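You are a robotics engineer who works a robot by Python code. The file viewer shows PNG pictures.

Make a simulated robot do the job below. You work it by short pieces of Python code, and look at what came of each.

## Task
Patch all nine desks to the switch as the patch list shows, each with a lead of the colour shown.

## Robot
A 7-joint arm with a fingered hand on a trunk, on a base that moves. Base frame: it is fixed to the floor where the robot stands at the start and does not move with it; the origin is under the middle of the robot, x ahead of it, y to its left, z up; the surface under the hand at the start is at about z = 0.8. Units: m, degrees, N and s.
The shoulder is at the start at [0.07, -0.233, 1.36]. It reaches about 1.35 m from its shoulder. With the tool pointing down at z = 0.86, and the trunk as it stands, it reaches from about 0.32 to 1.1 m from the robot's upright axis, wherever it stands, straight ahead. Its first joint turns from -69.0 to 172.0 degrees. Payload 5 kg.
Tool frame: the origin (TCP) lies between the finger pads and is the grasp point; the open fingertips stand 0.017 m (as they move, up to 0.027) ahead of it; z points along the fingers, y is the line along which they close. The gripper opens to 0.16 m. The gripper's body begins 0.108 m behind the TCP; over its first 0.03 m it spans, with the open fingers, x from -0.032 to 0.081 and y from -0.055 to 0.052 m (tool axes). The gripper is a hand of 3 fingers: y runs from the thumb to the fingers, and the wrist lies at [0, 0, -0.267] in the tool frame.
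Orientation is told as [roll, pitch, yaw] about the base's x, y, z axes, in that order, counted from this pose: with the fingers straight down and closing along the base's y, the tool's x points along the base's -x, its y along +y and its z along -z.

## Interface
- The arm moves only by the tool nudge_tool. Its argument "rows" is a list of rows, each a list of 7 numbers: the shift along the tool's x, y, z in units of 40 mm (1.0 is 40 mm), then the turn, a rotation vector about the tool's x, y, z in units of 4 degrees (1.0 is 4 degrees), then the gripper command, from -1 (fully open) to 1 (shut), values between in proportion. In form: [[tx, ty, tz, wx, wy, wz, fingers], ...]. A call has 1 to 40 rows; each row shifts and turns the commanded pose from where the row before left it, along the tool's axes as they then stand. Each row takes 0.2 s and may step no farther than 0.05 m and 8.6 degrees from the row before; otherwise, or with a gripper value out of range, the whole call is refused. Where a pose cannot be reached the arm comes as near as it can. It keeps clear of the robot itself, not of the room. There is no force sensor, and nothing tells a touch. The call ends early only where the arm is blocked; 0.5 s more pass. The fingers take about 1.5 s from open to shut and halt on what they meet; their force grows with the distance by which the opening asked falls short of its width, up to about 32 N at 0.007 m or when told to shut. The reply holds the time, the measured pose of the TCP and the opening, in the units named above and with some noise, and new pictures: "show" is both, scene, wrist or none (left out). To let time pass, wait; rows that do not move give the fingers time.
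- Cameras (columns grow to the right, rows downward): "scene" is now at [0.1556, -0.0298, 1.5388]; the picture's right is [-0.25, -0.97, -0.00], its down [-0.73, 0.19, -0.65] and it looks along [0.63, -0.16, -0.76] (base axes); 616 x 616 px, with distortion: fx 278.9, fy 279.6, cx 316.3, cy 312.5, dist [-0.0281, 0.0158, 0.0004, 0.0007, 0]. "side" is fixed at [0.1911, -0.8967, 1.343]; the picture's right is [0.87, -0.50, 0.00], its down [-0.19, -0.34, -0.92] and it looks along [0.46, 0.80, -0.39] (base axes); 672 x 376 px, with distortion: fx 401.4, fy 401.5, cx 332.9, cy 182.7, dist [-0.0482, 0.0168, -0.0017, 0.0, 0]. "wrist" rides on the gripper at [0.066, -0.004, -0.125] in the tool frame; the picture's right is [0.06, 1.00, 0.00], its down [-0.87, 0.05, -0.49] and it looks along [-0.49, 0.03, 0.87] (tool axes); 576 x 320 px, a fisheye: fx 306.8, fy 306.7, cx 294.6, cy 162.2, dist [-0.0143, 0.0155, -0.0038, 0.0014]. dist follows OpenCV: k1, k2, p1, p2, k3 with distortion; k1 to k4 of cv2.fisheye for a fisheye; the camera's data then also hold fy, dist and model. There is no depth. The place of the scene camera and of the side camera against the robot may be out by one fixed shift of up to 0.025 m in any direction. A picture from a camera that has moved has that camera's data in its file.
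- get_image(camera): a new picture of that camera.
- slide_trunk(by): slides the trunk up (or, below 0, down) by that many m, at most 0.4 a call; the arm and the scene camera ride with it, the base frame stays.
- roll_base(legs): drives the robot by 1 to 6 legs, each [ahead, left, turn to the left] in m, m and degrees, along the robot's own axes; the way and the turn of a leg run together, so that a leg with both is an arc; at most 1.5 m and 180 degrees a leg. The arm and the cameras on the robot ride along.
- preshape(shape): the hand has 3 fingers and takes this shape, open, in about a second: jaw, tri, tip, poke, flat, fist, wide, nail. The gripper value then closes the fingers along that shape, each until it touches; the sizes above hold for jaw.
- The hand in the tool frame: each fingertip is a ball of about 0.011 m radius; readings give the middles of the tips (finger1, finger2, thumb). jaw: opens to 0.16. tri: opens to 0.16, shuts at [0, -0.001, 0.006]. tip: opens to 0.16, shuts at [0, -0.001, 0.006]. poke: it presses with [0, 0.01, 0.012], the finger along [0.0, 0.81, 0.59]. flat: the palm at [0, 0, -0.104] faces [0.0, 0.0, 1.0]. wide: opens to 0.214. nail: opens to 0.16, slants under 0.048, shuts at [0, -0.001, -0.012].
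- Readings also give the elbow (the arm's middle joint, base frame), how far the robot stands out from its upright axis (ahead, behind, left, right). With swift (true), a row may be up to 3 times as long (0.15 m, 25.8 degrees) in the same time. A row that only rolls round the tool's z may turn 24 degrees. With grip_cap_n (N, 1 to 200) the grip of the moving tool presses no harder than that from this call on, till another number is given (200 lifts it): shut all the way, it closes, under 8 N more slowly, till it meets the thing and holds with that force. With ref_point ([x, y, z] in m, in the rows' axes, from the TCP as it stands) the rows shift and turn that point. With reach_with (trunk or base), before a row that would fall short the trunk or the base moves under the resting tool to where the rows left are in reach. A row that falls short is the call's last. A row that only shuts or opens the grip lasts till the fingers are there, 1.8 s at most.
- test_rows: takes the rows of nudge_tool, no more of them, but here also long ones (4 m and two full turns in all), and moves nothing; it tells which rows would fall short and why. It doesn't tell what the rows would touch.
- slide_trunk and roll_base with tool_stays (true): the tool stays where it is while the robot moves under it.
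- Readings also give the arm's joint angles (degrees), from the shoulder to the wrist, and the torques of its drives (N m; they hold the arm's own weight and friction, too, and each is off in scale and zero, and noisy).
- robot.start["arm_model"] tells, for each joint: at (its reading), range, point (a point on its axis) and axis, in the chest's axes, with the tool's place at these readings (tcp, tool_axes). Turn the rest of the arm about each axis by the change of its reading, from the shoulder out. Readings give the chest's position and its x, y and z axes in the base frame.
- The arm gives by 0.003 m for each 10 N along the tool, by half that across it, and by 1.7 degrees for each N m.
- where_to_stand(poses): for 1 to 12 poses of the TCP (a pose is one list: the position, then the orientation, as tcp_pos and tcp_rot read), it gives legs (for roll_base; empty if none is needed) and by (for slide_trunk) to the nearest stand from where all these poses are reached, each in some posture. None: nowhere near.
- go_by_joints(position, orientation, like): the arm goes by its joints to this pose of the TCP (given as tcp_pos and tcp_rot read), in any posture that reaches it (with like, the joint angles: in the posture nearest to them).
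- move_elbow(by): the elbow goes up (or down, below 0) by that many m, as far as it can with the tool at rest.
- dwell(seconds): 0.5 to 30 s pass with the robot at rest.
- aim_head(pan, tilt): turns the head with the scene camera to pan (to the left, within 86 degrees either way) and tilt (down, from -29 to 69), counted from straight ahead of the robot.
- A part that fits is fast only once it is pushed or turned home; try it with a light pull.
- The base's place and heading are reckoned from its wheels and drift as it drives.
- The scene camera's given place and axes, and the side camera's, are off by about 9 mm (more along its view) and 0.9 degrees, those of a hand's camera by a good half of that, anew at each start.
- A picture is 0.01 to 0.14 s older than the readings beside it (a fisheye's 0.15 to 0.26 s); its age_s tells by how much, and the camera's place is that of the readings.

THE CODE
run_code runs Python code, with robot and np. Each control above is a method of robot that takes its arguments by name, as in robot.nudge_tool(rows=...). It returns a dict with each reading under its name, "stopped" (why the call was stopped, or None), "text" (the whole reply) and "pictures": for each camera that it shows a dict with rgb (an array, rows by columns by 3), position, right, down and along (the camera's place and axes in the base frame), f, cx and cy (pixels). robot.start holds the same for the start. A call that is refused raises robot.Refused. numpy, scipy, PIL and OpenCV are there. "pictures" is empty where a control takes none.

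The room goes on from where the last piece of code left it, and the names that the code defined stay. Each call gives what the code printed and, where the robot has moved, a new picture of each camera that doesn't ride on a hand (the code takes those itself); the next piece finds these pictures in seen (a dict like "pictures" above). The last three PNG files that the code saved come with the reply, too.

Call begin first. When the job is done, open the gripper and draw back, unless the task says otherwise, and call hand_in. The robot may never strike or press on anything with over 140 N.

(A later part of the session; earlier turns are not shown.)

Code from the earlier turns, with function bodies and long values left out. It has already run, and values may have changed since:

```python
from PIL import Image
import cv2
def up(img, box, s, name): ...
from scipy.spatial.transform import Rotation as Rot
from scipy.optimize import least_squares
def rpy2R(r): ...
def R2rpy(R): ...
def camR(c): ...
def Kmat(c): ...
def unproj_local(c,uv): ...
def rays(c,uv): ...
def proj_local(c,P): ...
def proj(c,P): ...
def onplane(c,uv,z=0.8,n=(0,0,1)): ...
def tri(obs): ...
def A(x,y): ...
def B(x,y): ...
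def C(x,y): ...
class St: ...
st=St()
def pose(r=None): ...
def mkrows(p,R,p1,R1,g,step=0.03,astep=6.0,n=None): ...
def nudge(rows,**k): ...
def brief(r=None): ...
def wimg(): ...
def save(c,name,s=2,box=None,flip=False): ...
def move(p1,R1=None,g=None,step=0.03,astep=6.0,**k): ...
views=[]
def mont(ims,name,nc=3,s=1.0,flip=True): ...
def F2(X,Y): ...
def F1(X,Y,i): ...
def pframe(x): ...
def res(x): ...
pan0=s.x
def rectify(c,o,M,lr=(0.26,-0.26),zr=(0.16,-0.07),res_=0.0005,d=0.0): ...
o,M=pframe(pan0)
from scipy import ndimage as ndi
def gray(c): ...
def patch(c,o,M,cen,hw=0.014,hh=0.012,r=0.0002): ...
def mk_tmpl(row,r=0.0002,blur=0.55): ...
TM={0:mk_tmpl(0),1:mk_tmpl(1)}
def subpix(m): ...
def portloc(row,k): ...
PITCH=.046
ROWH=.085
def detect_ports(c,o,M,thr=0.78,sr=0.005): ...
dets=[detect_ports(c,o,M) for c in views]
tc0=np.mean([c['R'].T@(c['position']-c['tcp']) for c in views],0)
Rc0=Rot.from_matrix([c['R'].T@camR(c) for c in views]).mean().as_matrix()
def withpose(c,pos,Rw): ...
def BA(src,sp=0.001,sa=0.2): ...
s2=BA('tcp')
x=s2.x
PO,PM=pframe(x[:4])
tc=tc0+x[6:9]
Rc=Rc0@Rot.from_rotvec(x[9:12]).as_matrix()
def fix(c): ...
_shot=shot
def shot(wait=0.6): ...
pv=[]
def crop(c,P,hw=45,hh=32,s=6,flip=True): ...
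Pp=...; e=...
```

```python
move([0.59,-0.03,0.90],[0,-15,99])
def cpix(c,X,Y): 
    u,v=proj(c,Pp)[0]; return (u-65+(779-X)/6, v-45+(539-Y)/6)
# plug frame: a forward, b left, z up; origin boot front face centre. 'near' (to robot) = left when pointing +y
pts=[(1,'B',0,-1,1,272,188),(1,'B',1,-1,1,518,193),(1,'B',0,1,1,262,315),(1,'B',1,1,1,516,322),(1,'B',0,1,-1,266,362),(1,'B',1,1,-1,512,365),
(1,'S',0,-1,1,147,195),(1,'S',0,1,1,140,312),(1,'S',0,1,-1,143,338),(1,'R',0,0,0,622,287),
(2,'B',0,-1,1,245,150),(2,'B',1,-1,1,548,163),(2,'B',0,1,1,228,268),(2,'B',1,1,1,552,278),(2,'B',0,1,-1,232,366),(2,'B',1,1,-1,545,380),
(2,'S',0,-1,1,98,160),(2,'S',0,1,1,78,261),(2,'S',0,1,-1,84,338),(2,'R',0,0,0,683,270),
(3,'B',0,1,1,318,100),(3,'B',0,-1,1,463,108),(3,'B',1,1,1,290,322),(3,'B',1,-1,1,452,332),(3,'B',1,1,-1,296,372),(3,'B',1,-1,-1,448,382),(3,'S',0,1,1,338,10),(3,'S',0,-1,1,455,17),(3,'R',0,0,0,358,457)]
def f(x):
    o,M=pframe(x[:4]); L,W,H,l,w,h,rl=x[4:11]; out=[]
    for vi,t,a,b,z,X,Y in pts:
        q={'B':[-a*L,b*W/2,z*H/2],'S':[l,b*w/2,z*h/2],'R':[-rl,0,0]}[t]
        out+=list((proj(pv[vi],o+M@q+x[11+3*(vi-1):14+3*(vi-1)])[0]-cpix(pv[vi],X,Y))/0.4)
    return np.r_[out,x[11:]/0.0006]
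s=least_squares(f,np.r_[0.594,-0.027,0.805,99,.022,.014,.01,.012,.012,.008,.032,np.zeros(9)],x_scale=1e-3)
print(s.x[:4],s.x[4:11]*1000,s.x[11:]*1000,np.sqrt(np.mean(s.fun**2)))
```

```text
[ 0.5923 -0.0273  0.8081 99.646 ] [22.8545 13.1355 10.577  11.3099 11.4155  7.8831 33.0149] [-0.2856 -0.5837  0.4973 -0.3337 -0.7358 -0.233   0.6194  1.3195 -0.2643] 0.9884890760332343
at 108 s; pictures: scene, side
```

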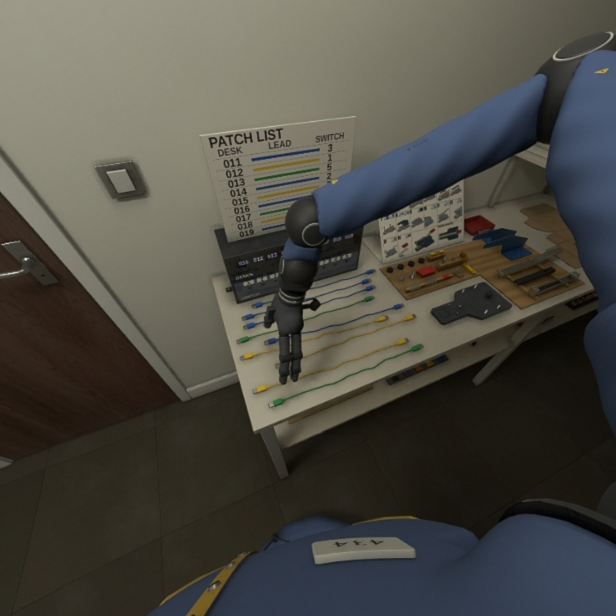

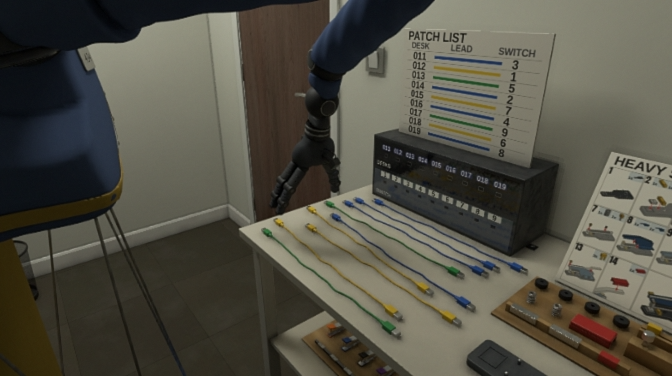

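```python
PSI=x[3]; PITCH=0.046; ROWH=0.085
def W(d,l,z): return PO+PM@np.array([d,l,z])     # panel frame -> base
def Pn(p): return (np.array(p)-PO)@PM
def panel_fix(c,verbose=False,sa=0.12,sp=0.0015):
    """refine camera pose from the ports; returns corrected copy and tcp pose"""
    d=detect_ports(c,PO,PM)
    if len(d)<2: return None
    P=np.array([PO+PM@portloc(r,k) for r,k,*_ in d]); uv=np.array([a[2] for a in d])
    def f(e):
        Rt=Rot.from_rotvec(e[3:]).as_matrix()@c['R']; pt=c['tcp']+e[:3]
        return np.r_[((proj_local(c,(P-pt-Rt@tc)@(Rt@Rc))-uv)/0.15).ravel(),e[:3]/sp,np.degrees(e[3:])/sa]
    s=least_squares(f,np.zeros(6),x_scale=1e-3,loss='soft_l1',f_scale=2); e=s.x
    Rt=Rot.from_rotvec(e[3:]).as_matrix()@c['R']; pt=c['tcp']+e[:3]
    o=withpose(c,pt+Rt@tc,Rt@Rc); o['tcp']=pt;o['R']=Rt;o['nd']=len(d);o['e']=e
    o['rms']=np.sqrt(np.mean((s.fun[:-6]*0.15)**2))
    return o
move([0.70,-0.10,0.90],[0,-5,PSI],astep=8)
move(W(-0.05,0.0,0.015),[0,-5,PSI],g=0.8); brief()
def rel(dp,**k):  # small shift given in the panel frame
    p,R=pose(); t=R.T@(PM@np.array(dp,float))
    n=max(1,int(np.ceil(np.linalg.norm(t)/k.pop('step',0.02))))
    return nudge([[*map(float,t/n/0.04),0,0,0,st.g]]*n,**k)
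for dp in [(0,0,0),(0,0,0),(0,0,0),(0,.0005,0),(0,.0005,0),(0,.0005,0),(0,-.0005,0),(0,-.0005,0),(0,0,.0005),(0,0,.0005),(0,0,.0005),(0,0,-.0005),(0,0,-.0005),(0,0,-.0005),(.002,0,0),(.002,0,0),(-.002,0,0)]:
    rel(dp); c=shot(0.5); o=panel_fix(c)
    print(np.array(dp)*1000,'read',np.round(Pn(c['tcp'])*1000,2),'vis',np.round(Pn(o['tcp'])*1000,2),np.round(R2rpy(o['R']),2),o['nd'],round(o['rms'],2),c['q'])
save(c,'a.png',2,flip=True)
```

```text
t 113.3 pos [0.8571, -0.1643, 0.8752] rot [0.2, -5.2, 9.3] gap 0.0181 q [97.9, 28.6, -118.6, 89.8, -61.9, 2.8, 52.0]
[0 0 0] read [-50.99   1.    16.65] vis [-51.4    0.98  16.12] [ 0.13 -5.2   9.25] 3 0.07 [  98.    28.6 -118.6   89.9  -62.     2.8   52.1]
[0 0 0] read [-50.99   1.    16.65] vis [-51.37   0.98  16.1 ] [ 0.13 -5.2   9.26] 3 0.07 [  98.    28.6 -118.6   89.9  -62.     2.8   52.1]
[0 0 0] read [-50.99   1.    16.65] vis [-51.39   0.98  16.1 ] [ 0.14 -5.2   9.26] 3 0.07 [  98.    28.6 -118.6   89.9  -62.     2.8   52.1]
[0.  0.5 0. ] read [-50.99   1.    16.65] vis [-51.39   0.99  16.09] [ 0.13 -5.2   9.25] 3 0.07 [  98.    28.6 -118.6   89.9  -62.     2.8   52.1]
[0.  0.5 0. ] read [-50.99   1.    16.65] vis [-51.38   0.99  16.07] [ 0.14 -5.2   9.26] 3 0.08 [  98.    28.6 -118.6   89.9  -62.     2.8   52.1]
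[0.  0.5 0. ] read [-50.99   1.    16.65] vis [-51.38   0.97  16.08] [ 0.14 -5.2   9.26] 3 0.07 [  98.    28.6 -118.6   89.9  -62.     2.8   52.1]
[ 0.  -0.5  0. ] read [-51.8    1.03  14.95] vis [-50.97   1.25  15.41] [ 0.16 -5.2   9.27] 4 0.17 [  97.9   28.6 -118.6   89.9  -62.     2.8   52. ]
[ 0.  -0.5  0. ] read [-51.8    1.03  14.95] vis [-50.93   1.21  15.38] [ 0.17 -5.2   9.27] 4 0.17 [  97.9   28.6 -118.6   89.8  -62.     2.8   52. ]
[0.  0.  0.5] read [-50.42   0.81  15.35] vis [-50.73   0.72  16.37] [ 0.14 -5.2   9.25] 3 0.05 [  97.9   28.6 -118.5   89.8  -62.     2.8   52. ]
[0.  0.  0.5] read [-50.48  -0.2   16.15] vis [-50.75   0.01  16.79] [ 0.13 -5.2   9.26] 3 0.06 [  98.    28.7 -118.5   89.8  -62.     2.8   51.9]
[0.  0.  0.5] read [-50.48  -0.2   16.15] vis [-50.74   0.03  16.78] [ 0.12 -5.2   9.25] 3 0.07 [  98.    28.7 -118.5   89.8  -62.     2.8   51.9]
[ 0.   0.  -0.5] read [-50.48  -0.2   16.15] vis [-50.74   0.01  16.8 ] [ 0.13 -5.2   9.26] 3 0.06 [  98.    28.7 -118.5   89.8  -62.     2.8   51.9]
[ 0.   0.  -0.5] read [-49.74  -0.02  15.75] vis [-50.37   0.22  16.19] [ 0.14 -5.2   9.27] 3 0.07 [  97.9   28.6 -118.5   89.8  -62.     2.8   51.9]
[ 0.   0.  -0.5] read [-49.74  -0.02  15.75] vis [-50.34   0.19  16.14] [ 0.14 -5.2   9.26] 3 0.07 [  97.9   28.6 -118.5   89.8  -62.     2.8   51.9]
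[2. 0. 0.] read [-48.48   0.28  15.05] vis [-49.06   0.61  15.91] [ 0.14 -5.2   9.27] 4 0.18 [  97.9   28.5 -118.5   89.5  -62.     2.9   51.8]
[2. 0. 0.] read [-45.57   0.11  15.05] vis [-46.65   1.03  16.24] [ 0.14 -5.18  9.27] 5 0.08 [  97.8   28.4 -118.5   89.1  -62.     3.    51.6]
[-2.  0.  0.] read [-47.44   1.03  15.95] vis [-48.4    0.63  15.96] [ 0.15 -5.21  9.26] 5 0.1 [  97.8   28.5 -118.4   89.4  -62.1    2.9   51.8]
at 130 s; pictures: scene, side, a.png
```

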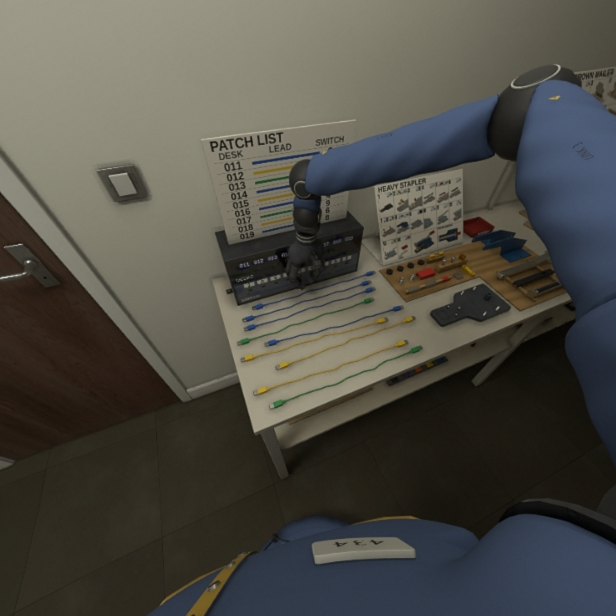

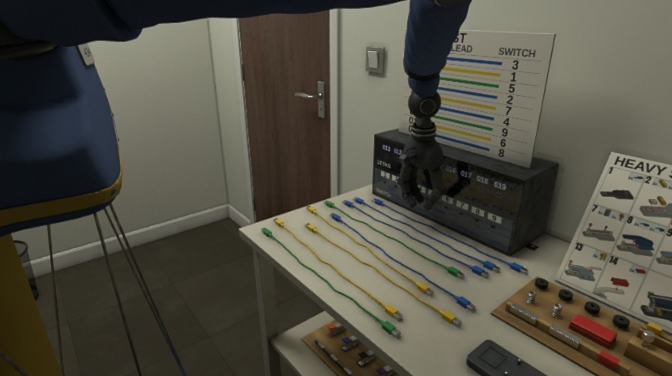

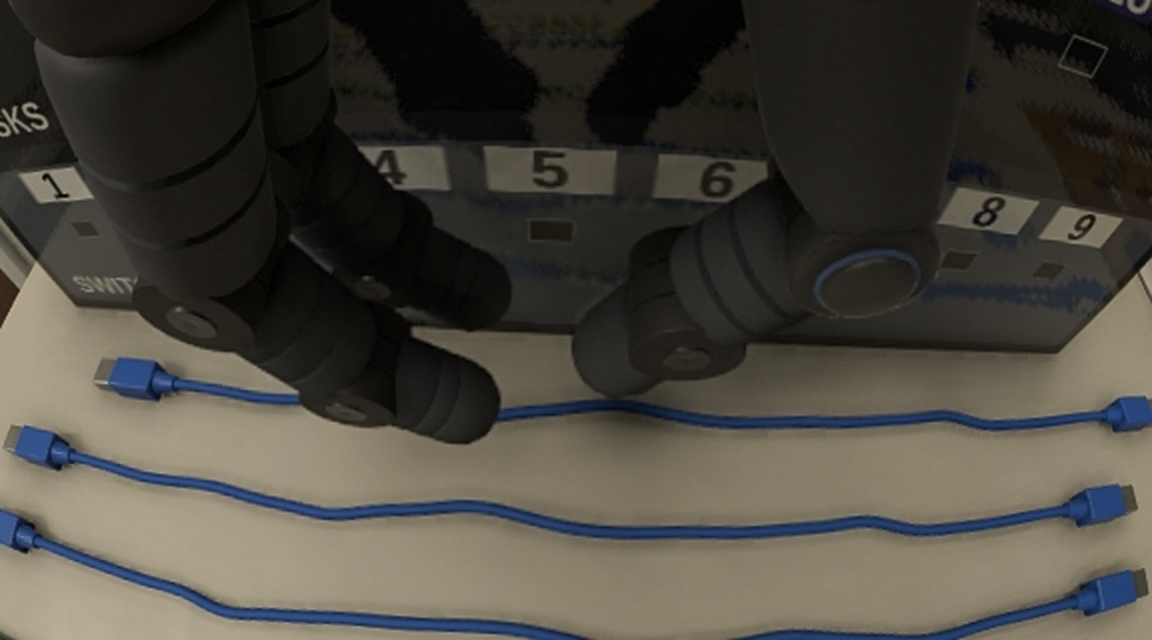

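```python
def rep(tag):
    c=shot(0.5); o=panel_fix(c)
    print(tag,'read',np.round(Pn(c['tcp'])*1000,2),'vis',np.round(Pn(o['tcp'])*1000,2),np.round(R2rpy(o['R']),2),o['nd'],c['q'])
    return o
rel((-0.01,0,0.0)); st.g=-0.2; rel((0,0,0)); rep('start')
for i in range(8): rel((0,.0005,0)); rep('+l .5')
for i in range(8): rel((0,-.0005,0)); rep('-l .5')
for i in range(6): rel((0,0,.0005)); rep('+z .5')
for i in range(6): rel((0,0,-.0005)); rep('-z .5')
def relrows(dps):
    p,R=pose()
    return [[*map(float,R.T@(PM@np.array(dp,float))/0.04),0,0,0,st.g] for dp in dps]
for i in range(3): nudge(relrows([(-.01,0,0),(0,0,0),(.005,0,0),(.005,0,0)])); rep('back/forth')
for i in range(3): nudge(relrows([(-.01,0.0005,0),(0,0,0),(.005,0,0),(.005,0,0)])); rep('back/forth +l.5')
```

```text
start read [-58.65   0.03  13.55] vis [-58.86   0.35  14.99] [ 0.11 -5.11  9.19] 3 [  97.8   29.3 -118.3   91.1  -62.2    2.1   52.4]
+l .5 read [-57.68   0.38  15.95] vis [-58.31   0.69  15.64] [ 0.11 -5.1   9.19] 3 [  97.8   29.2 -118.3   91.   -62.2    2.2   52.4]
+l .5 read [-57.68   0.38  15.95] vis [-58.17   0.76  15.84] [ 0.1  -5.1   9.23] 3 [  97.8   29.2 -118.3   91.   -62.2    2.2   52.4]
+l .5 read [-58.36   1.2   14.95] vis [-58.4    1.63  15.63] [ 0.13 -5.1   9.2 ] 3 [  97.8   29.2 -118.2   91.   -62.3    2.1   52.5]
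+l .5 read [-58.13   1.97  13.55] vis [-58.91   2.32  15.89] [ 0.1  -5.11  9.2 ] 3 [  97.8   29.2 -118.2   91.2  -62.3    2.1   52.6]
+l .5 read [-58.05   1.86  13.55] vis [-58.96   2.33  16.06] [ 0.11 -5.11  9.19] 3 [  97.8   29.2 -118.2   91.1  -62.3    2.1   52.6]
+l .5 read [-57.82   3.84  14.15] vis [-58.86   3.25  15.53] [ 0.1  -5.11  9.23] 3 [  97.8   29.1 -118.2   91.1  -62.3    2.    52.6]
+l .5 read [-57.92   3.86  14.15] vis [-58.79   3.3   15.27] [ 0.09 -5.11  9.24] 3 [  97.8   29.1 -118.2   91.1  -62.3    2.    52.6]
+l .5 read [-56.95   4.21  14.55] vis [-58.07   4.44  15.68] [ 0.09 -5.11  9.22] 3 [  97.8   29.  -118.1   91.   -62.3    2.1   52.7]
-l .5 read [-56.95   4.21  14.65] vis [-58.03   4.47  15.69] [ 0.09 -5.1   9.22] 3 [  97.8   29.  -118.1   91.   -62.3    2.1   52.7]
-l .5 read [-57.25   3.65  13.55] vis [-58.11   3.84  15.13] [ 0.09 -5.11  9.19] 3 [  97.7   29.  -118.1   91.   -62.3    2.1   52.6]
-l .5 read [-56.97   2.89  14.95] vis [-58.17   3.14  15.58] [ 0.09 -5.1   9.19] 3 [  97.8   29.1 -118.1   91.   -62.3    2.1   52.6]
-l .5 read [-58.4    2.82  15.25] vis [-58.34   2.27  15.89] [ 0.07 -5.1   9.2 ] 3 [  97.8   29.1 -118.1   91.   -62.3    2.1   52.5]
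-l .5 read [-58.4    2.82  15.25] vis [-58.3    2.27  15.84] [ 0.07 -5.1   9.2 ] 3 [  97.8   29.1 -118.1   91.   -62.3    2.1   52.5]
-l .5 read [-57.67   1.69  16.25] vis [-58.28   1.53  16.24] [ 0.08 -5.1   9.22] 3 [  97.8   29.2 -118.1   91.   -62.4    2.1   52.5]
-l .5 read [-58.78   0.46  15.05] vis [-58.34   0.81  15.65] [ 0.13 -5.1   9.21] 3 [  97.8   29.2 -118.1   91.   -62.3    2.1   52.4]
-l .5 read [-58.69   0.44  15.05] vis [-58.3    0.8   15.65] [ 0.13 -5.1   9.21] 3 [  97.8   29.3 -118.1   91.   -62.3    2.1   52.4]
+z .5 read [-57.89  -0.91  15.45] vis [-58.32   0.08  16.04] [ 0.11 -5.1   9.24] 3 [  97.8   29.3 -118.1   91.   -62.3    2.1   52.3]
+z .5 read [-57.78   0.39  15.35] vis [-58.37   0.22  17.08] [ 0.11 -5.11  9.22] 3 [  97.9   29.1 -118.8   91.   -61.7    2.3   52.5]
+z .5 read [-57.78   0.39  15.35] vis [-58.33   0.15  17.06] [ 0.11 -5.11  9.22] 3 [  97.9   29.1 -118.8   91.   -61.7    2.2   52.5]
+z .5 read [-58.5   -0.91  17.25] vis [-59.06   0.2   17.9 ] [ 0.09 -5.1   9.23] 3 [  98.    29.2 -118.8   91.1  -61.8    2.2   52.6]
+z .5 read [-58.16  -0.66  17.75] vis [-58.66   0.59  18.34] [ 0.13 -5.1   9.16] 3 [  98.    29.1 -118.8   91.1  -61.8    2.3   52.6]
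+z .5 read [-59.14   0.11  17.85] vis [-58.33   0.72  18.81] [ 0.1  -5.11  9.22] 3 [  98.    29.1 -118.8   91.   -61.8    2.3   52.6]
-z .5 read [-59.24   0.13  17.85] vis [-58.34   0.71  18.78] [ 0.09 -5.11  9.23] 3 [  98.    29.1 -118.8   91.   -61.8    2.3   52.6]
-z .5 read [-58.04   0.03  17.65] vis [-58.39   0.04  18.19] [ 0.14 -5.1   9.2 ] 3 [  98.    29.1 -118.8   91.   -61.8    2.3   52.5]
-z .5 read [-58.03  -0.48  16.25] vis [-58.02   0.39  17.6 ] [ 0.14 -5.11  9.16] 3 [  97.9   29.1 -118.8   90.9  -61.8    2.3   52.5]
-z .5 read [-58.11   1.46  15.25] vis [-58.35   0.5   16.71] [ 0.11 -5.11  9.16] 3 [  97.9   29.1 -118.8   90.9  -61.7    2.2   52.5]
-z .5 read [-58.11   1.46  15.25] vis [-58.27   0.59  16.86] [ 0.1  -5.11  9.17] 3 [  97.9   29.1 -118.8   90.9  -61.7    2.2   52.5]
-z .5 read [-57.75   0.59  14.35] vis [-58.86   0.54  15.66] [ 0.07 -5.11  9.21] 3 [  97.8   29.1 -118.8   91.   -61.7    2.1   52.5]
back/forth read [-59.01  -0.93  15.65] vis [-59.66   0.4   15.73] [ 0.21 -5.2   9.27] 3 [  97.6   29.2 -118.5   91.   -61.9    2.    52.5]
back/forth read [-59.08  -0.1   13.95] vis [-59.53  -0.28  15.1 ] [ 0.21 -5.21  9.31] 3 [  97.4   29.3 -118.3   90.9  -62.     1.8   52.3]
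back/forth read [-58.64   0.13  14.95] vis [-58.75   0.43  15.84] [ 0.24 -5.11  9.34] 3 [  98.    29.  -118.9   91.   -61.6    2.3   52.6]
back/forth +l.5 read [-58.08   1.66  15.05] vis [-58.76   1.48  16.42] [ 0.13 -5.01  9.27] 3 [  97.9   29.1 -118.6   91.   -61.9    2.2   52.6]
back/forth +l.5 read [-57.19   1.51  14.55] vis [-57.82   1.28  15.9 ] [ 0.22 -5.11  9.34] 3 [  97.7   29.1 -118.3   90.8  -62.1    2.1   52.4]
back/forth +l.5 read [-56.72   1.94  15.05] vis [-57.68   2.25  16.47] [ 0.19 -5.11  9.32] 3 [  97.4   28.9 -118.6   90.6  -61.6    2.    52.5]
at 168 s; pictures: scene, side
```

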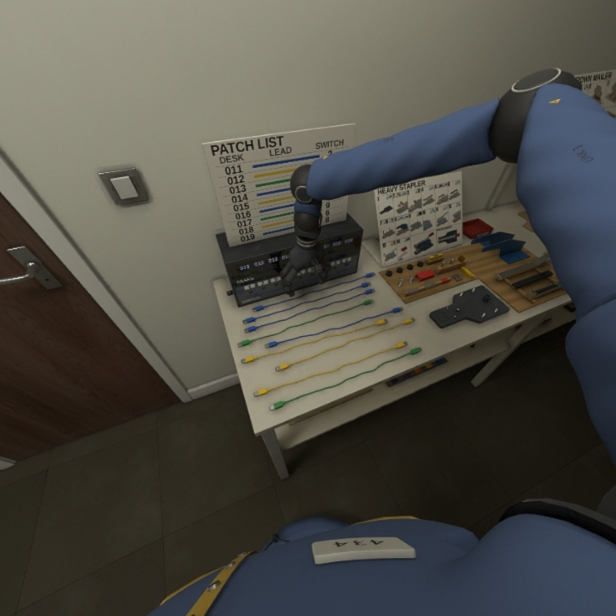

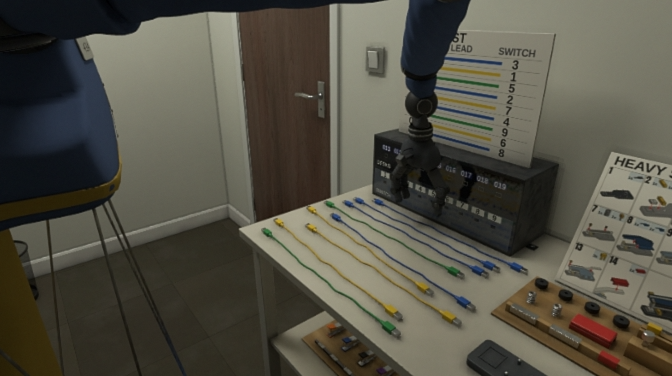

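```python
ct=withpose(views[0],tc,Rc)
for n,uv,xx in [('thumb DIP',F2(688,358),0.013),('thumb PIP',F2(868,283),0.015),('f1 DIP',F2(345,408),0.026),('f1 PIP',F2(195,322),0.027),('f2 DIP',F2(374,287),-0.004)]:
    print(n,onplane(ct,uv,xx,(1,0,0))*1000)
# commanded-pose tracking
st.p,st.R=pose()
def apply_rows(rows):
    for r in rows:
        st.p=st.p+st.R@(np.array(r[:3])*0.04); st.R=st.R@Rot.from_rotvec(np.radians(np.array(r[3:6])*4)).as_matrix()
def nudge(rows,free=True,**k):
    r=None
    for i in range(0,len(rows),40):
        r=robot.nudge_tool(rows=rows[i:i+40],**k); st.r=r; apply_rows(rows[i:i+40])
        if r['stopped']:
            print('STOPPED',r['stopped']); st.p,st.R=pose(); return r
    if free:
        p,R=pose(); e=p-st.p; a=Rot.from_matrix(R@st.R.T).as_rotvec()
        if np.linalg.norm(e)>0.005 or np.degrees(np.linalg.norm(a))>1.5: print('  off command by',np.round(e*1000,1),np.round(np.degrees(a),1))
        big=max(np.abs(np.array(rows)[:,:6]).sum(0)); w=0.3 if big>0.5 else 0.05
        st.p=st.p+w*e; st.R=Rot.from_rotvec(w*a).as_matrix()@st.R
    return r
def move(p1,R1=None,g=None,step=0.03,astep=6.0,**k):
    if R1 is None: R1=st.R
    elif np.shape(R1)==(3,): R1=rpy2R(R1)
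    if g is not None: st.g=g
    return nudge(mkrows(st.p,st.R,np.array(p1,float),R1,st.g,step,astep),**k)
def rel(dp,**k): return move(st.p+PM@np.array(dp,float),**k)
def gval(gap): return float(1-2*gap/0.16)
def grip(g,**k):
    st.g=g; return nudge([[0,0,0,0,0,0,g]],**k)
move(W(-0.12,0,0.08),[0,-10,PSI],g=-1)
tv=[]
for d,l,z in [(-0.12,0.16,0.06),(-0.33,0.16,0.06),(-0.33,-0.22,0.06),(-0.12,-0.22,0.08)]:
    move(W(d,l,z),[0,0,PSI]); tv.append(shot()); print(np.round((pose()[0]-st.p)*1000,1))
ZT=0.8025
def topview(c,z=ZT+0.008,dr=(0.12,-0.5),lr=(0.35,-0.45),r=0.001):
    D=np.arange(dr[0],dr[1],-r);L=np.arange(lr[0],lr[1],-r); LL,DD=np.meshgrid(L,D)
    P=PO+np.c_[DD.ravel(),LL.ravel(),np.full(LL.size,z-PO[2])]@PM.T
    uv=proj(c,P).astype(np.float32).reshape(*LL.shape,2)
    return cv2.remap(c['rgb'],uv[...,0],uv[...,1],cv2.INTER_CUBIC)
mont([topview(tv[i]) for i in (0,3,1,2)],'a.png',2,1,flip=False)
```

```text
thumb DIP [[ 13.     -31.4978 -20.7857]]
thumb PIP [[ 15.     -54.3205 -53.4232]]
f1 DIP [[ 26.      34.861  -16.4898]]
f1 PIP [[ 27.      49.3575 -52.0186]]
f2 DIP [[ -4.      35.6606 -13.3834]]
[-0.9  1.  -1.5]
[ 0.4 -1.5 -2.2]
[-1.3 -1.6 -0.3]
[ 0.2 -0.6  1.6]
at 180 s; pictures: scene, side, a.png
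```

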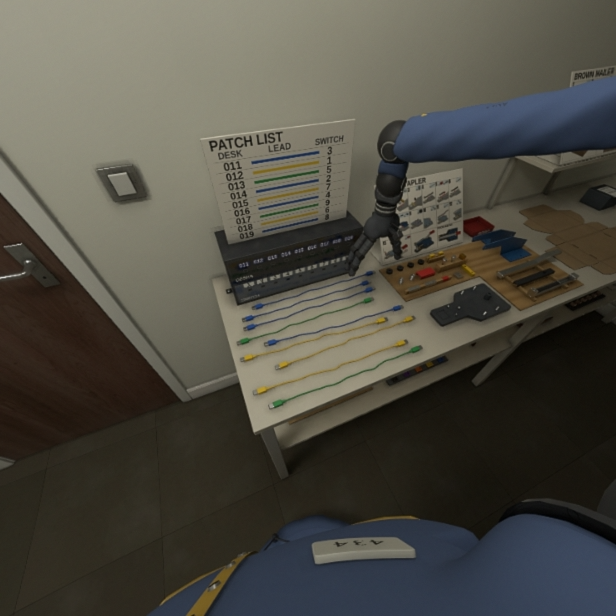

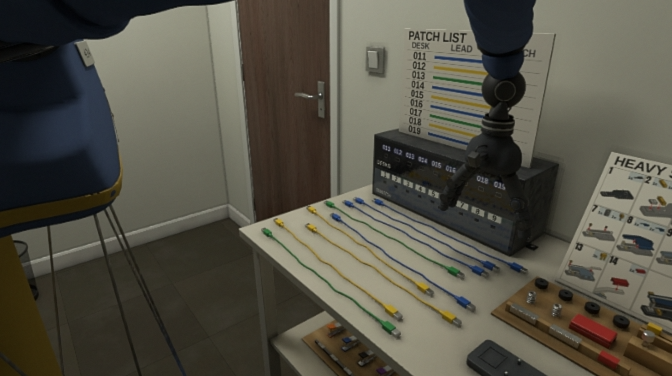

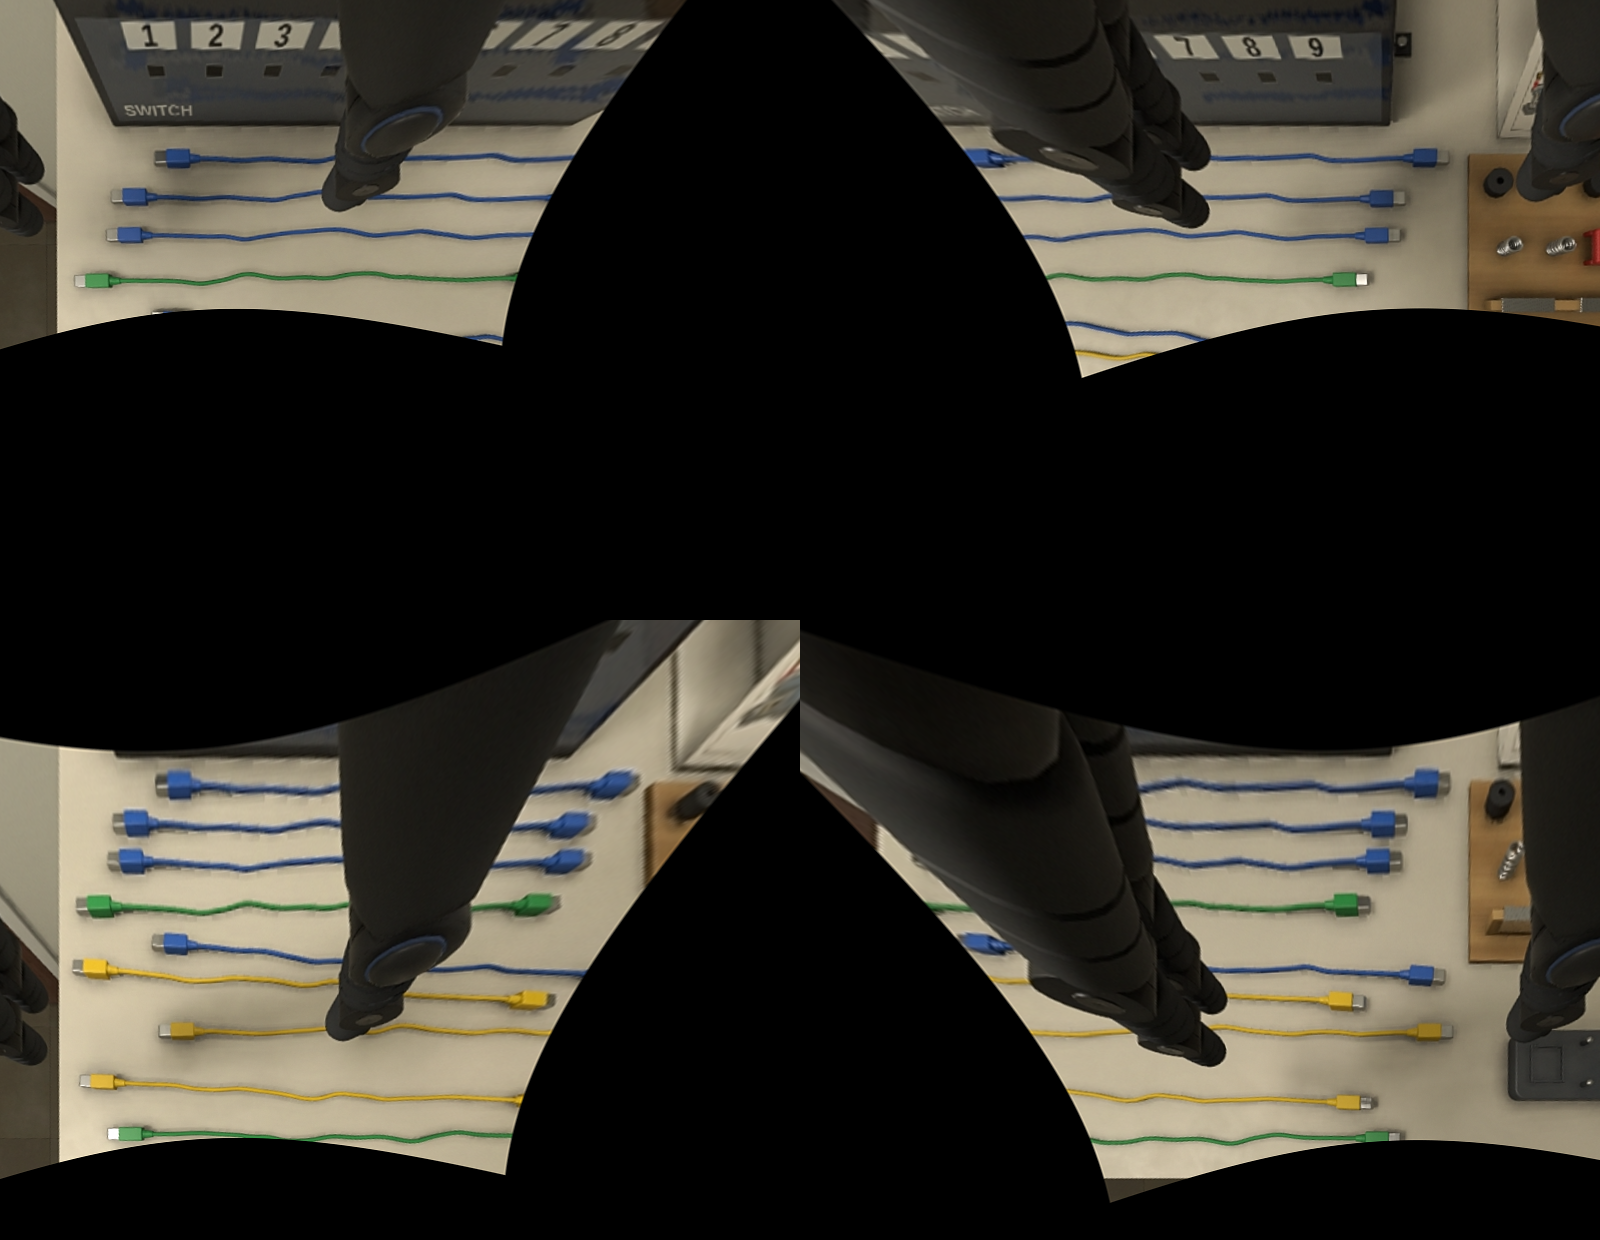

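```python
from scipy.spatial import ConvexHull
DIM=dict(L=0.0235,W=0.0138,H=0.011,b=0.0008,sl=0.0115,sw=0.0117,sh=0.008,rl=0.0335,r0=0.0043,r1=0.0031)
def boxpts(x0,x1,w,h,b):
    P=[]
    for xs,xe in((x0,1),(x1,-1)):
        for sy in(1,-1):
            for sz in(1,-1):
                P+=[[xs,sy*(w/2-b),sz*(h/2-b)],[xs+xe*b,sy*w/2,sz*(h/2-b)],[xs+xe*b,sy*(w/2-b),sz*h/2]]
    return np.array(P)
def model(D=None):
    D=D or DIM; a=np.linspace(0,2*np.pi,16,endpoint=False)
    boot=boxpts(-D['L'],0,D['W'],D['H'],D['b'])
    cone=np.r_[np.c_[np.full(16,-D['L']),D['r0']*np.cos(a),D['r0']*np.sin(a)],np.c_[np.full(16,-D['rl']),D['r1']*np.cos(a),D['r1']*np.sin(a)]]
    shell=boxpts(-0.001,D['sl'],D['sw'],D['sh'],0.0003)
    return boot,cone,shell
def colness(rgb,col):
    f=rgb.astype(np.float32); R,G,B=f[...,0],f[...,1],f[...,2]
    if col=='y': return 0.5*(R+G)-1.25*B
    if col=='b': return B-0.85*R
    if col=='g': return G-0.62*R-0.38*B
def hull2(uv):
    h=ConvexHull(uv); return uv[h.vertices]   # ccw
def sdist(H,pts):
    e=np.roll(H,-1,0)-H; n=np.c_[e[:,1],-e[:,0]]; n/=np.linalg.norm(n,axis=1)[:,None]+1e-12
    return ((pts[:,None,:]-H[None])*n[None]).sum(2).max(1)
def hsamples(H,sp=1.2):
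    P=[];N=[]
    for a,b in zip(H,np.roll(H,-1,0)):
        L=np.linalg.norm(b-a)
        if L<2.5: continue
        n=np.array([b[1]-a[1],a[0]-b[0]])/L
        for t in np.linspace(1/L,1-1/L,max(1,int(L/sp))): P.append(a+t*(b-a));N.append(n)
    return np.array(P),np.array(N)
def samp(img,P): return ndi.map_coordinates(img,[P[...,1],P[...,0]],order=1,mode='nearest')
def hulls(c,p,R,D=None): return [hull2(proj(c,p+m@R.T)) for m in model(D)]
def edgepts(c,col,p,R,sr,D=None,dark=False):
    Hb,Hc,Hs=hulls(c,p,R,D); key='cn'+col
    if key not in c: c[key]=colness(c['rgb'],col)
    cn=c[key]; out=[]; T=np.arange(-sr-2,sr+2.01,0.25)
    for idx,H,other in((0,Hb,Hc),(1,Hc,Hb)):
        P,N=hsamples(H)
        if len(P)==0: continue
        keep=(sdist(other,P)>1.5)&(P[:,0]>3)&(P[:,0]<572)&(P[:,1]>3)&(P[:,1]<316)
        P,N=P[keep],N[keep]
        if len(P)==0: continue
        pr=samp(cn,P[:,None,:]+T[None,:,None]*N[:,None,:]); g=-(pr[:,4:]-pr[:,:-4]); Tg=T[2:-2]
        for i in range(len(P)):
            w=g[i]*(abs(Tg)<=sr); j=np.argmax(w)
            if w[j]<10: continue
            sl=slice(max(0,j-5),j+6); gg=np.maximum(g[i,sl]-0.2*w[j],0); t=(gg*Tg[sl]).sum()/gg.sum()
            q=P[i]+t*N[i]
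            if dark and samp(gray(c),(q+2.0*N[i])[None])[0]<dark: continue
            out.append((idx,q))
    return out
def plugR(yaw,pitch=0,roll=0): return Rot.from_euler('xyz',[roll,pitch,yaw],degrees=True).as_matrix()
def fit_table(cs,col,p,yaw,free_z=False,roll=0,srs=(6,4,2.5,1.5),full=False):
    cs=cs if isinstance(cs,list) else [cs]
    x=np.r_[p[:2],ZT+0.0055,yaw,0,roll]; x0=x.copy()
    sig=np.array([1,1,0.004 if free_z else 0.0001,100,8 if full else .05,8 if full else .05])
    for sr in srs:
        E=[edgepts(c,col,x[:3],plugR(*x[3:]),sr) for c in cs]
        if sum(map(len,E))<15: return None
        def f(x):
            out=[]
            for c,e in zip(cs,E):
                Hs=hulls(c,x[:3],plugR(*x[3:]))
                for k in (0,1):
                    q=np.array([b for a,b in e if a==k]).reshape(-1,2)
                    out+=list(sdist(Hs[k],q)/0.3*(1 if k==0 else 0.6))
            return np.r_[out,3*(x-x0)/sig]
        s=least_squares(f,x,x_scale=[1e-3,1e-3,1e-3,2,2,2],loss='soft_l1',diff_step=None,max_nfev=15); x=s.x
    return dict(p=x[:3],yaw=x[3],R=plugR(*x[3:]),x=x,n=sum(map(len,E)),rms=np.sqrt(np.median(s.fun[:-6]**2))*0.3)
def overlay(c,p,R,hw=45,hh=60,s=5,extra=None,lines=True):
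    u,v=proj(c,p+R@[-0.011,0,0])[0]
    Mx=np.array([[1/s,0,u-hw],[0,1/s,v-hh]],float)
    im=cv2.warpAffine(c['rgb'],Mx,(int(2*hw*s),int(2*hh*s)),flags=cv2.INTER_CUBIC|cv2.WARP_INVERSE_MAP)
    if lines:
        for H in hulls(c,p,R)+(extra or []):
            cv2.polylines(im,[np.round((H-[u-hw,v-hh])*s*16).astype(np.int32)],True,(255,0,255),1,cv2.LINE_AA,4)
    return im[::-1,::-1]
ims=[]
for c in pv[1:4]:
    r=fit_table(c,'y',np.array([0.5923,-0.0273]),99.6,free_z=True); print(r['x'],r['n'],r['rms']); ims.append(overlay(c,r['p'],r['R'],60,60,4))
r=fit_table(pv[0:4],'y',np.array([0.5923,-0.0273]),99.6,free_z=True); print(r['x'],r['n'],r['rms'])
mont(ims,'a.png',3,1,flip=False)
```

```text
[ 0.5929 -0.0273  0.8056 99.558  -0.0001  0.0001] 114 0.15416600528895777
[ 0.5923 -0.0276  0.8075 99.5106 -0.0014 -0.0013] 151 0.2339974148507144
[ 0.5925 -0.0249  0.8065 99.4539  0.0002 -0.001 ] 111 0.187344292513008
[ 0.5929 -0.0273  0.8069 99.4911 -0.003  -0.0018] 447 0.4308883025897222
at 180 s; pictures: a.png
```

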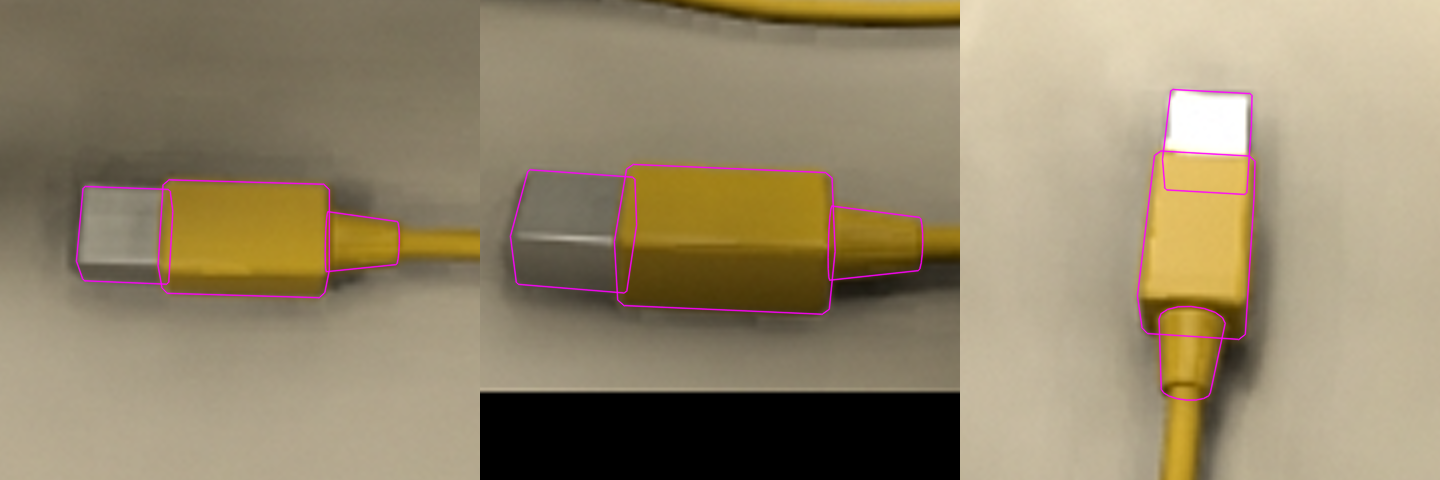

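```python
ZT=0.8012
def grasp_pose(pl,s=-0.0195,lean=5,h=0.011,lat=0.0,dyaw=0):
    R=rpy2R([0,-lean,pl['yaw']+dyaw]); a=plugR(pl['yaw'])
    ctr=pl['p']+a@[s,lat,0]; ctr[2]=ZT+h+0.015*np.sin(np.radians(abs(lean)))
    return ctr-R@[0,0,0.0058],R
pl=r
move(W(-0.22,-0.1,0.06),[0,-5,PSI],g=gval(0.05))
gp,gR=grasp_pose(pl)
move(gp+[0,0,0.06],gR,astep=8); brief()
move(gp+[0,0,0.02],gR,g=gval(0.026)); c=shot()
pl=fit_table(c,'y',pl['p'],pl['yaw']); print(pl['x'],pl['n'],pl['rms'])
gp,gR=grasp_pose(pl); move(gp+[0,0,0.005],gR)
ims=[]
for dz in [0.003,0.002,0.001,0,-0.001,-0.002,-0.003]:
    move(gp+[0,0,dz],gR,free=False); c=shot(0.5); r=st.r
    q=fit_table(c,'y',pl['p'],pl['yaw'],srs=(2.5,1.5))
    print(dz,np.round((c['tcp']-st.p)*1000,1),r['joint torques'],np.round(np.array(r['fingertips'])*1000,1).tolist(),np.round(proj(c,q['p'])[0],2))
    ims.append(c)
save(c,'a.png',2,flip=True)
```

```text
t 185.1 pos [0.5952, -0.0466, 0.8784] rot [-0.1, -5.1, 99.7] gap 0.0494 q [98.7, 27.2, -117.7, 120.6, -60.6, -4.4, -9.8]
[ 0.5922 -0.0248  0.8067 99.3849 -0.      0.0002] 105 0.192168461841411
0.003 [ 0.4 -0.6  0.9] [55.71, 1.17, 13.56, 0.43, 0.75, 0.21, 0.09] [[15.1, 22.8, 5.4], [-15.0, 22.4, 5.3], [-0.9, -24.8, 5.2]] [303.1  165.33]
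0.002 [-0.1  0.5  2.2] [56.24, 1.69, 13.55, 0.21, 0.71, 0.16, 0.14] [[15.1, 22.8, 5.4], [-15.0, 22.4, 5.3], [-0.9, -24.8, 5.2]] [304.4  164.83]
0.001 [-0.5  1.2 -0.4] [56.23, 1.79, 13.37, 0.74, 0.66, 0.16, 0.15] [[15.1, 22.8, 5.4], [-15.0, 22.4, 5.3], [-0.9, -24.8, 5.2]] [304.51 167.38]
0 [ 0.1 -0.5  0.5] [55.52, 1.56, 12.34, 0.24, 0.13, 0.13, 0.18] [[15.1, 22.8, 5.4], [-15.0, 22.4, 5.3], [-0.9, -24.8, 5.2]] [304.1  168.46]
-0.001 [ 0.3 -0.3  1.6] [53.6, 1.14, 11.94, -0.31, 0.73, -0.01, 0.13] [[15.1, 22.8, 5.4], [-15.0, 22.4, 5.3], [-0.9, -24.8, 5.2]] [304.26 168.36]
-0.002 [ 0.5 -0.3  2.5] [52.93, 1.96, 12.18, 0.65, 0.86, 0.01, 0.11] [[15.1, 22.8, 5.4], [-15.0, 22.4, 5.3], [-0.9, -24.8, 5.2]] [305.02 168.5 ]
-0.003 [ 0.  -0.4  4.7] [51.99, 0.56, 11.12, -0.37, 1.0, -0.1, 0.18] [[15.1, 22.8, 5.4], [-15.0, 22.4, 5.3], [-0.9, -24.8, 5.2]] [305.12 168.56]
at 194 s; pictures: scene, side, a.png
```

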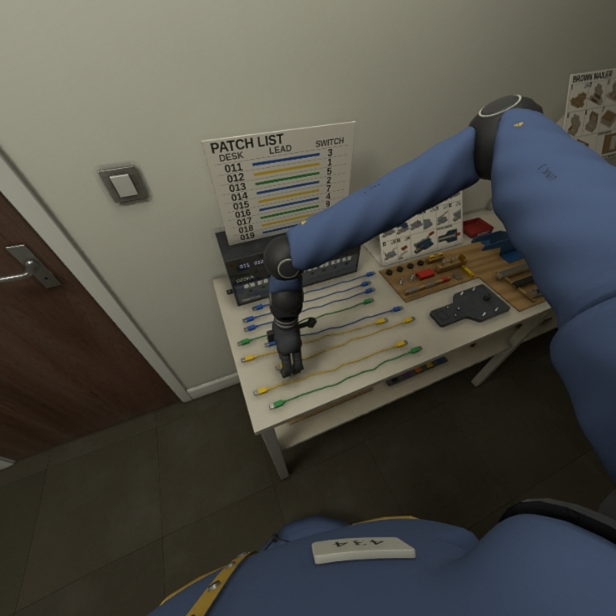

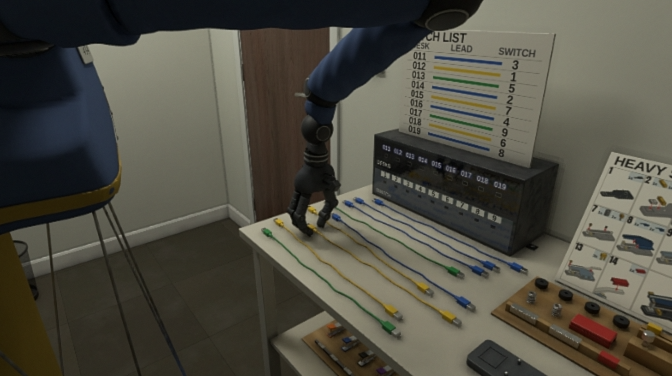

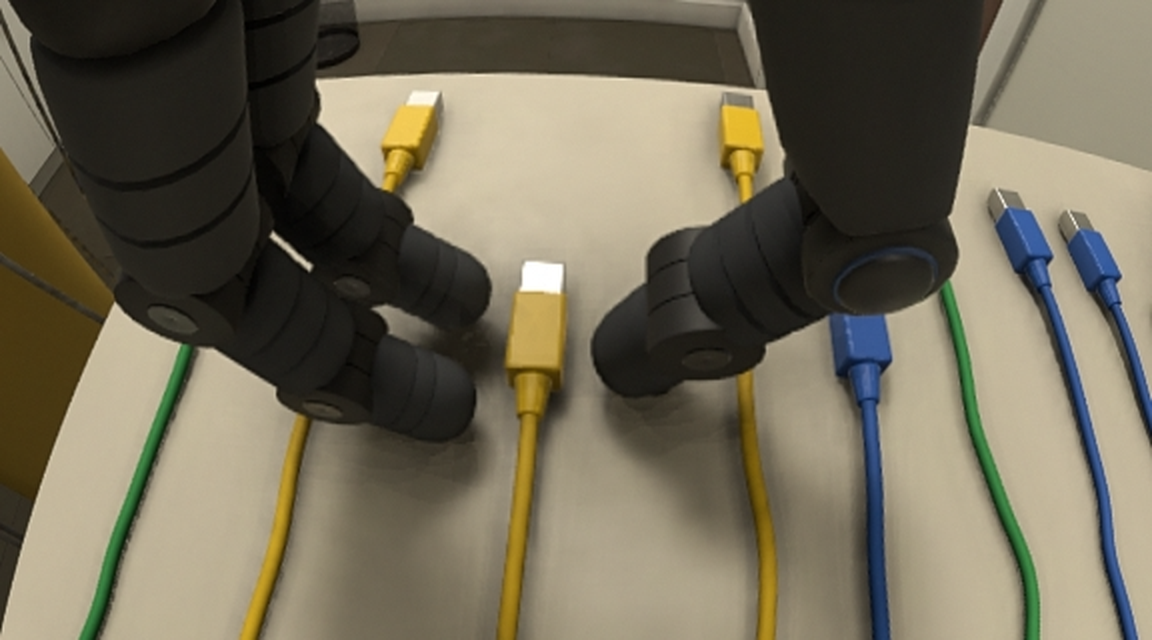

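```python
move(gp+[0,0,0.0003],gR,free=False)
ims=[shot()]
grip(1.0,grip_cap_n=10,free=False); ims.append(shot()); print(st.r['finger_gap'],st.r['fingertips'])
move(gp+[0,0,0.016],gR,step=0.008); ims.append(shot()); print(st.r['finger_gap'],st.r['fingertips'])
grip(1.0,grip_cap_n=25); ims.append(shot()); print(st.r['finger_gap'],st.r['fingertips'])
def hc(c,s=4): 
    return np.array(Image.fromarray(np.ascontiguousarray(c['rgb'][85:215,240:380][::-1,::-1])).resize((140*s,130*s),Image.LANCZOS))
mont([hc(c,5) for c in ims],'a.png',2,1,flip=False)
```

```text
0.0046 [[0.0157, 0.013, 0.0062], [-0.0146, 0.0156, 0.0074], [-0.0008, -0.0142, 0.0052]]
0.0001 [[0.0153, 0.0061, 0.005], [-0.0151, 0.0055, 0.0058], [0.0004, -0.0063, 0.0039]]
0.0001 [[0.0148, 0.0058, 0.0051], [-0.0148, 0.0046, 0.0059], [-0.0001, -0.0053, 0.0027]]
at 200 s; pictures: scene, side, a.png
```

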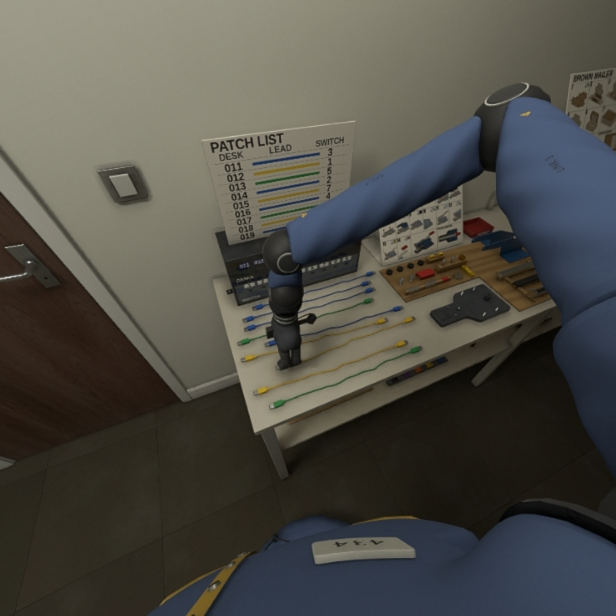

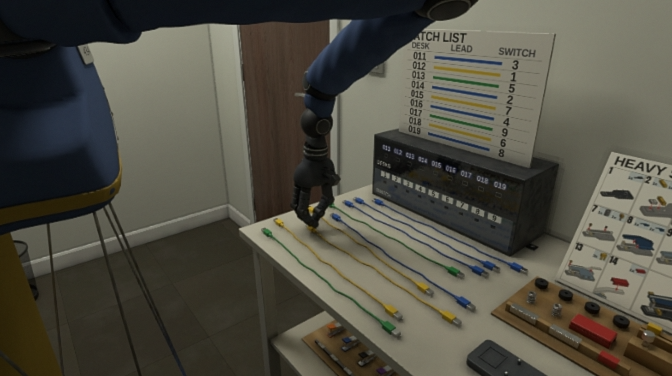

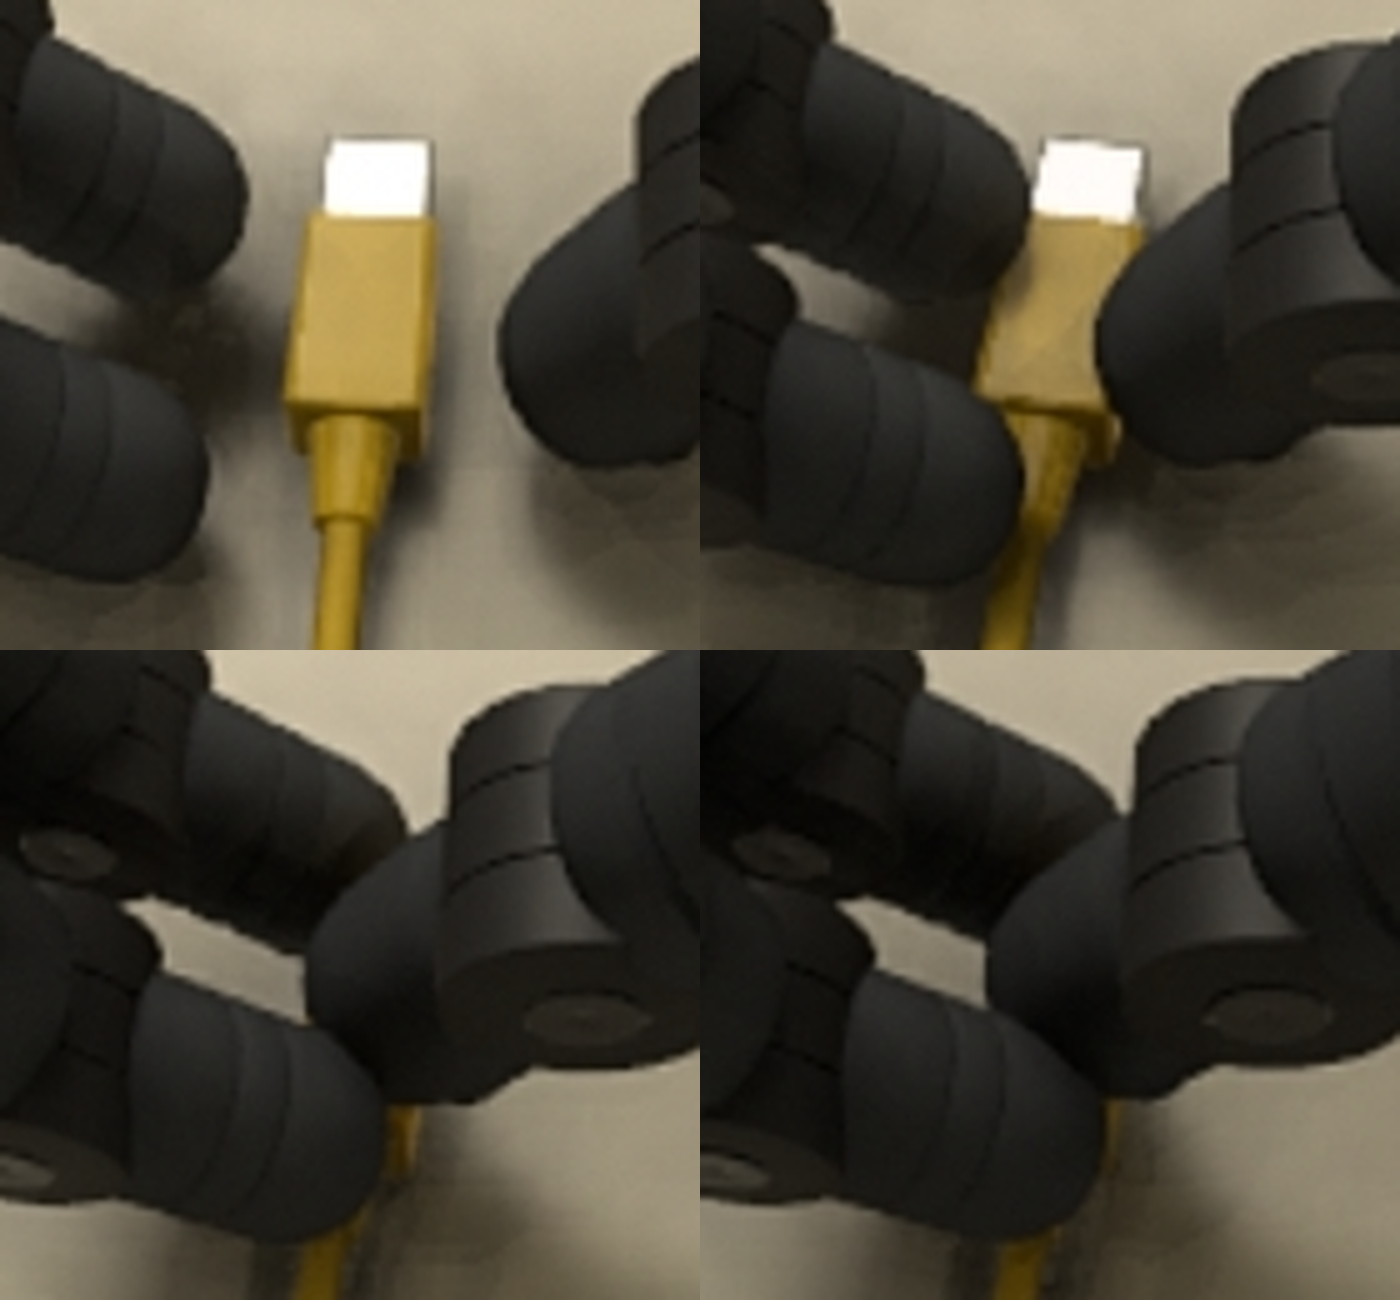

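```python
grip(gval(0.03)); c=shot()
pl=fit_table(c,'y',pl['p'],pl['yaw']); print(pl['x'],pl['n'],pl['rms'])
gp,gR=grasp_pose(pl,s=-0.018,lean=0)
move(gp+[0,0,0.006],gR,g=gval(0.024)); move(gp+[0,0,-0.0015],gR,free=False,step=0.004)
ims=[shot()]; print(np.round((ims[-1]['tcp']-st.p)*1000,1),st.r['finger_gap'],st.r['fingertips'])
grip(1.0,grip_cap_n=4,free=False); ims.append(shot(1.0)); print(np.round((ims[-1]['tcp']-st.p)*1000,1),st.r['finger_gap'],st.r['fingertips'])
move(gp+[0,0,0.004],gR,step=0.003); ims.append(shot()); print(st.r['finger_gap'],st.r['fingertips'])
move(gp+[0,0,0.014],gR,step=0.005); ims.append(shot()); print(st.r['finger_gap'],st.r['fingertips'])
mont([hc(c,5) for c in ims],'a.png',2,1,flip=False)
```

```text
[ 0.5926 -0.0261  0.8067 94.3899 -0.0004  0.0044] 109 0.30120936125038594
[0.1 0.  2.6] 0.0244 [[0.0144, 0.0216, 0.006], [-0.0146, 0.0218, 0.0069], [0.0003, -0.0236, 0.0049]]
[0.6 0.3 3. ] 0.0071 [[0.0152, 0.0117, 0.0068], [-0.0151, 0.0157, 0.0066], [-0.0002, -0.0171, 0.0045]]
0.0063 [[0.015, 0.0127, 0.0064], [-0.0155, 0.0154, 0.0069], [-0.0004, -0.0147, 0.0042]]
0.0001 [[0.0159, 0.005, 0.0059], [-0.0148, 0.0075, 0.0052], [0.0007, -0.0076, 0.0036]]
at 211 s; pictures: scene, side, a.png
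```

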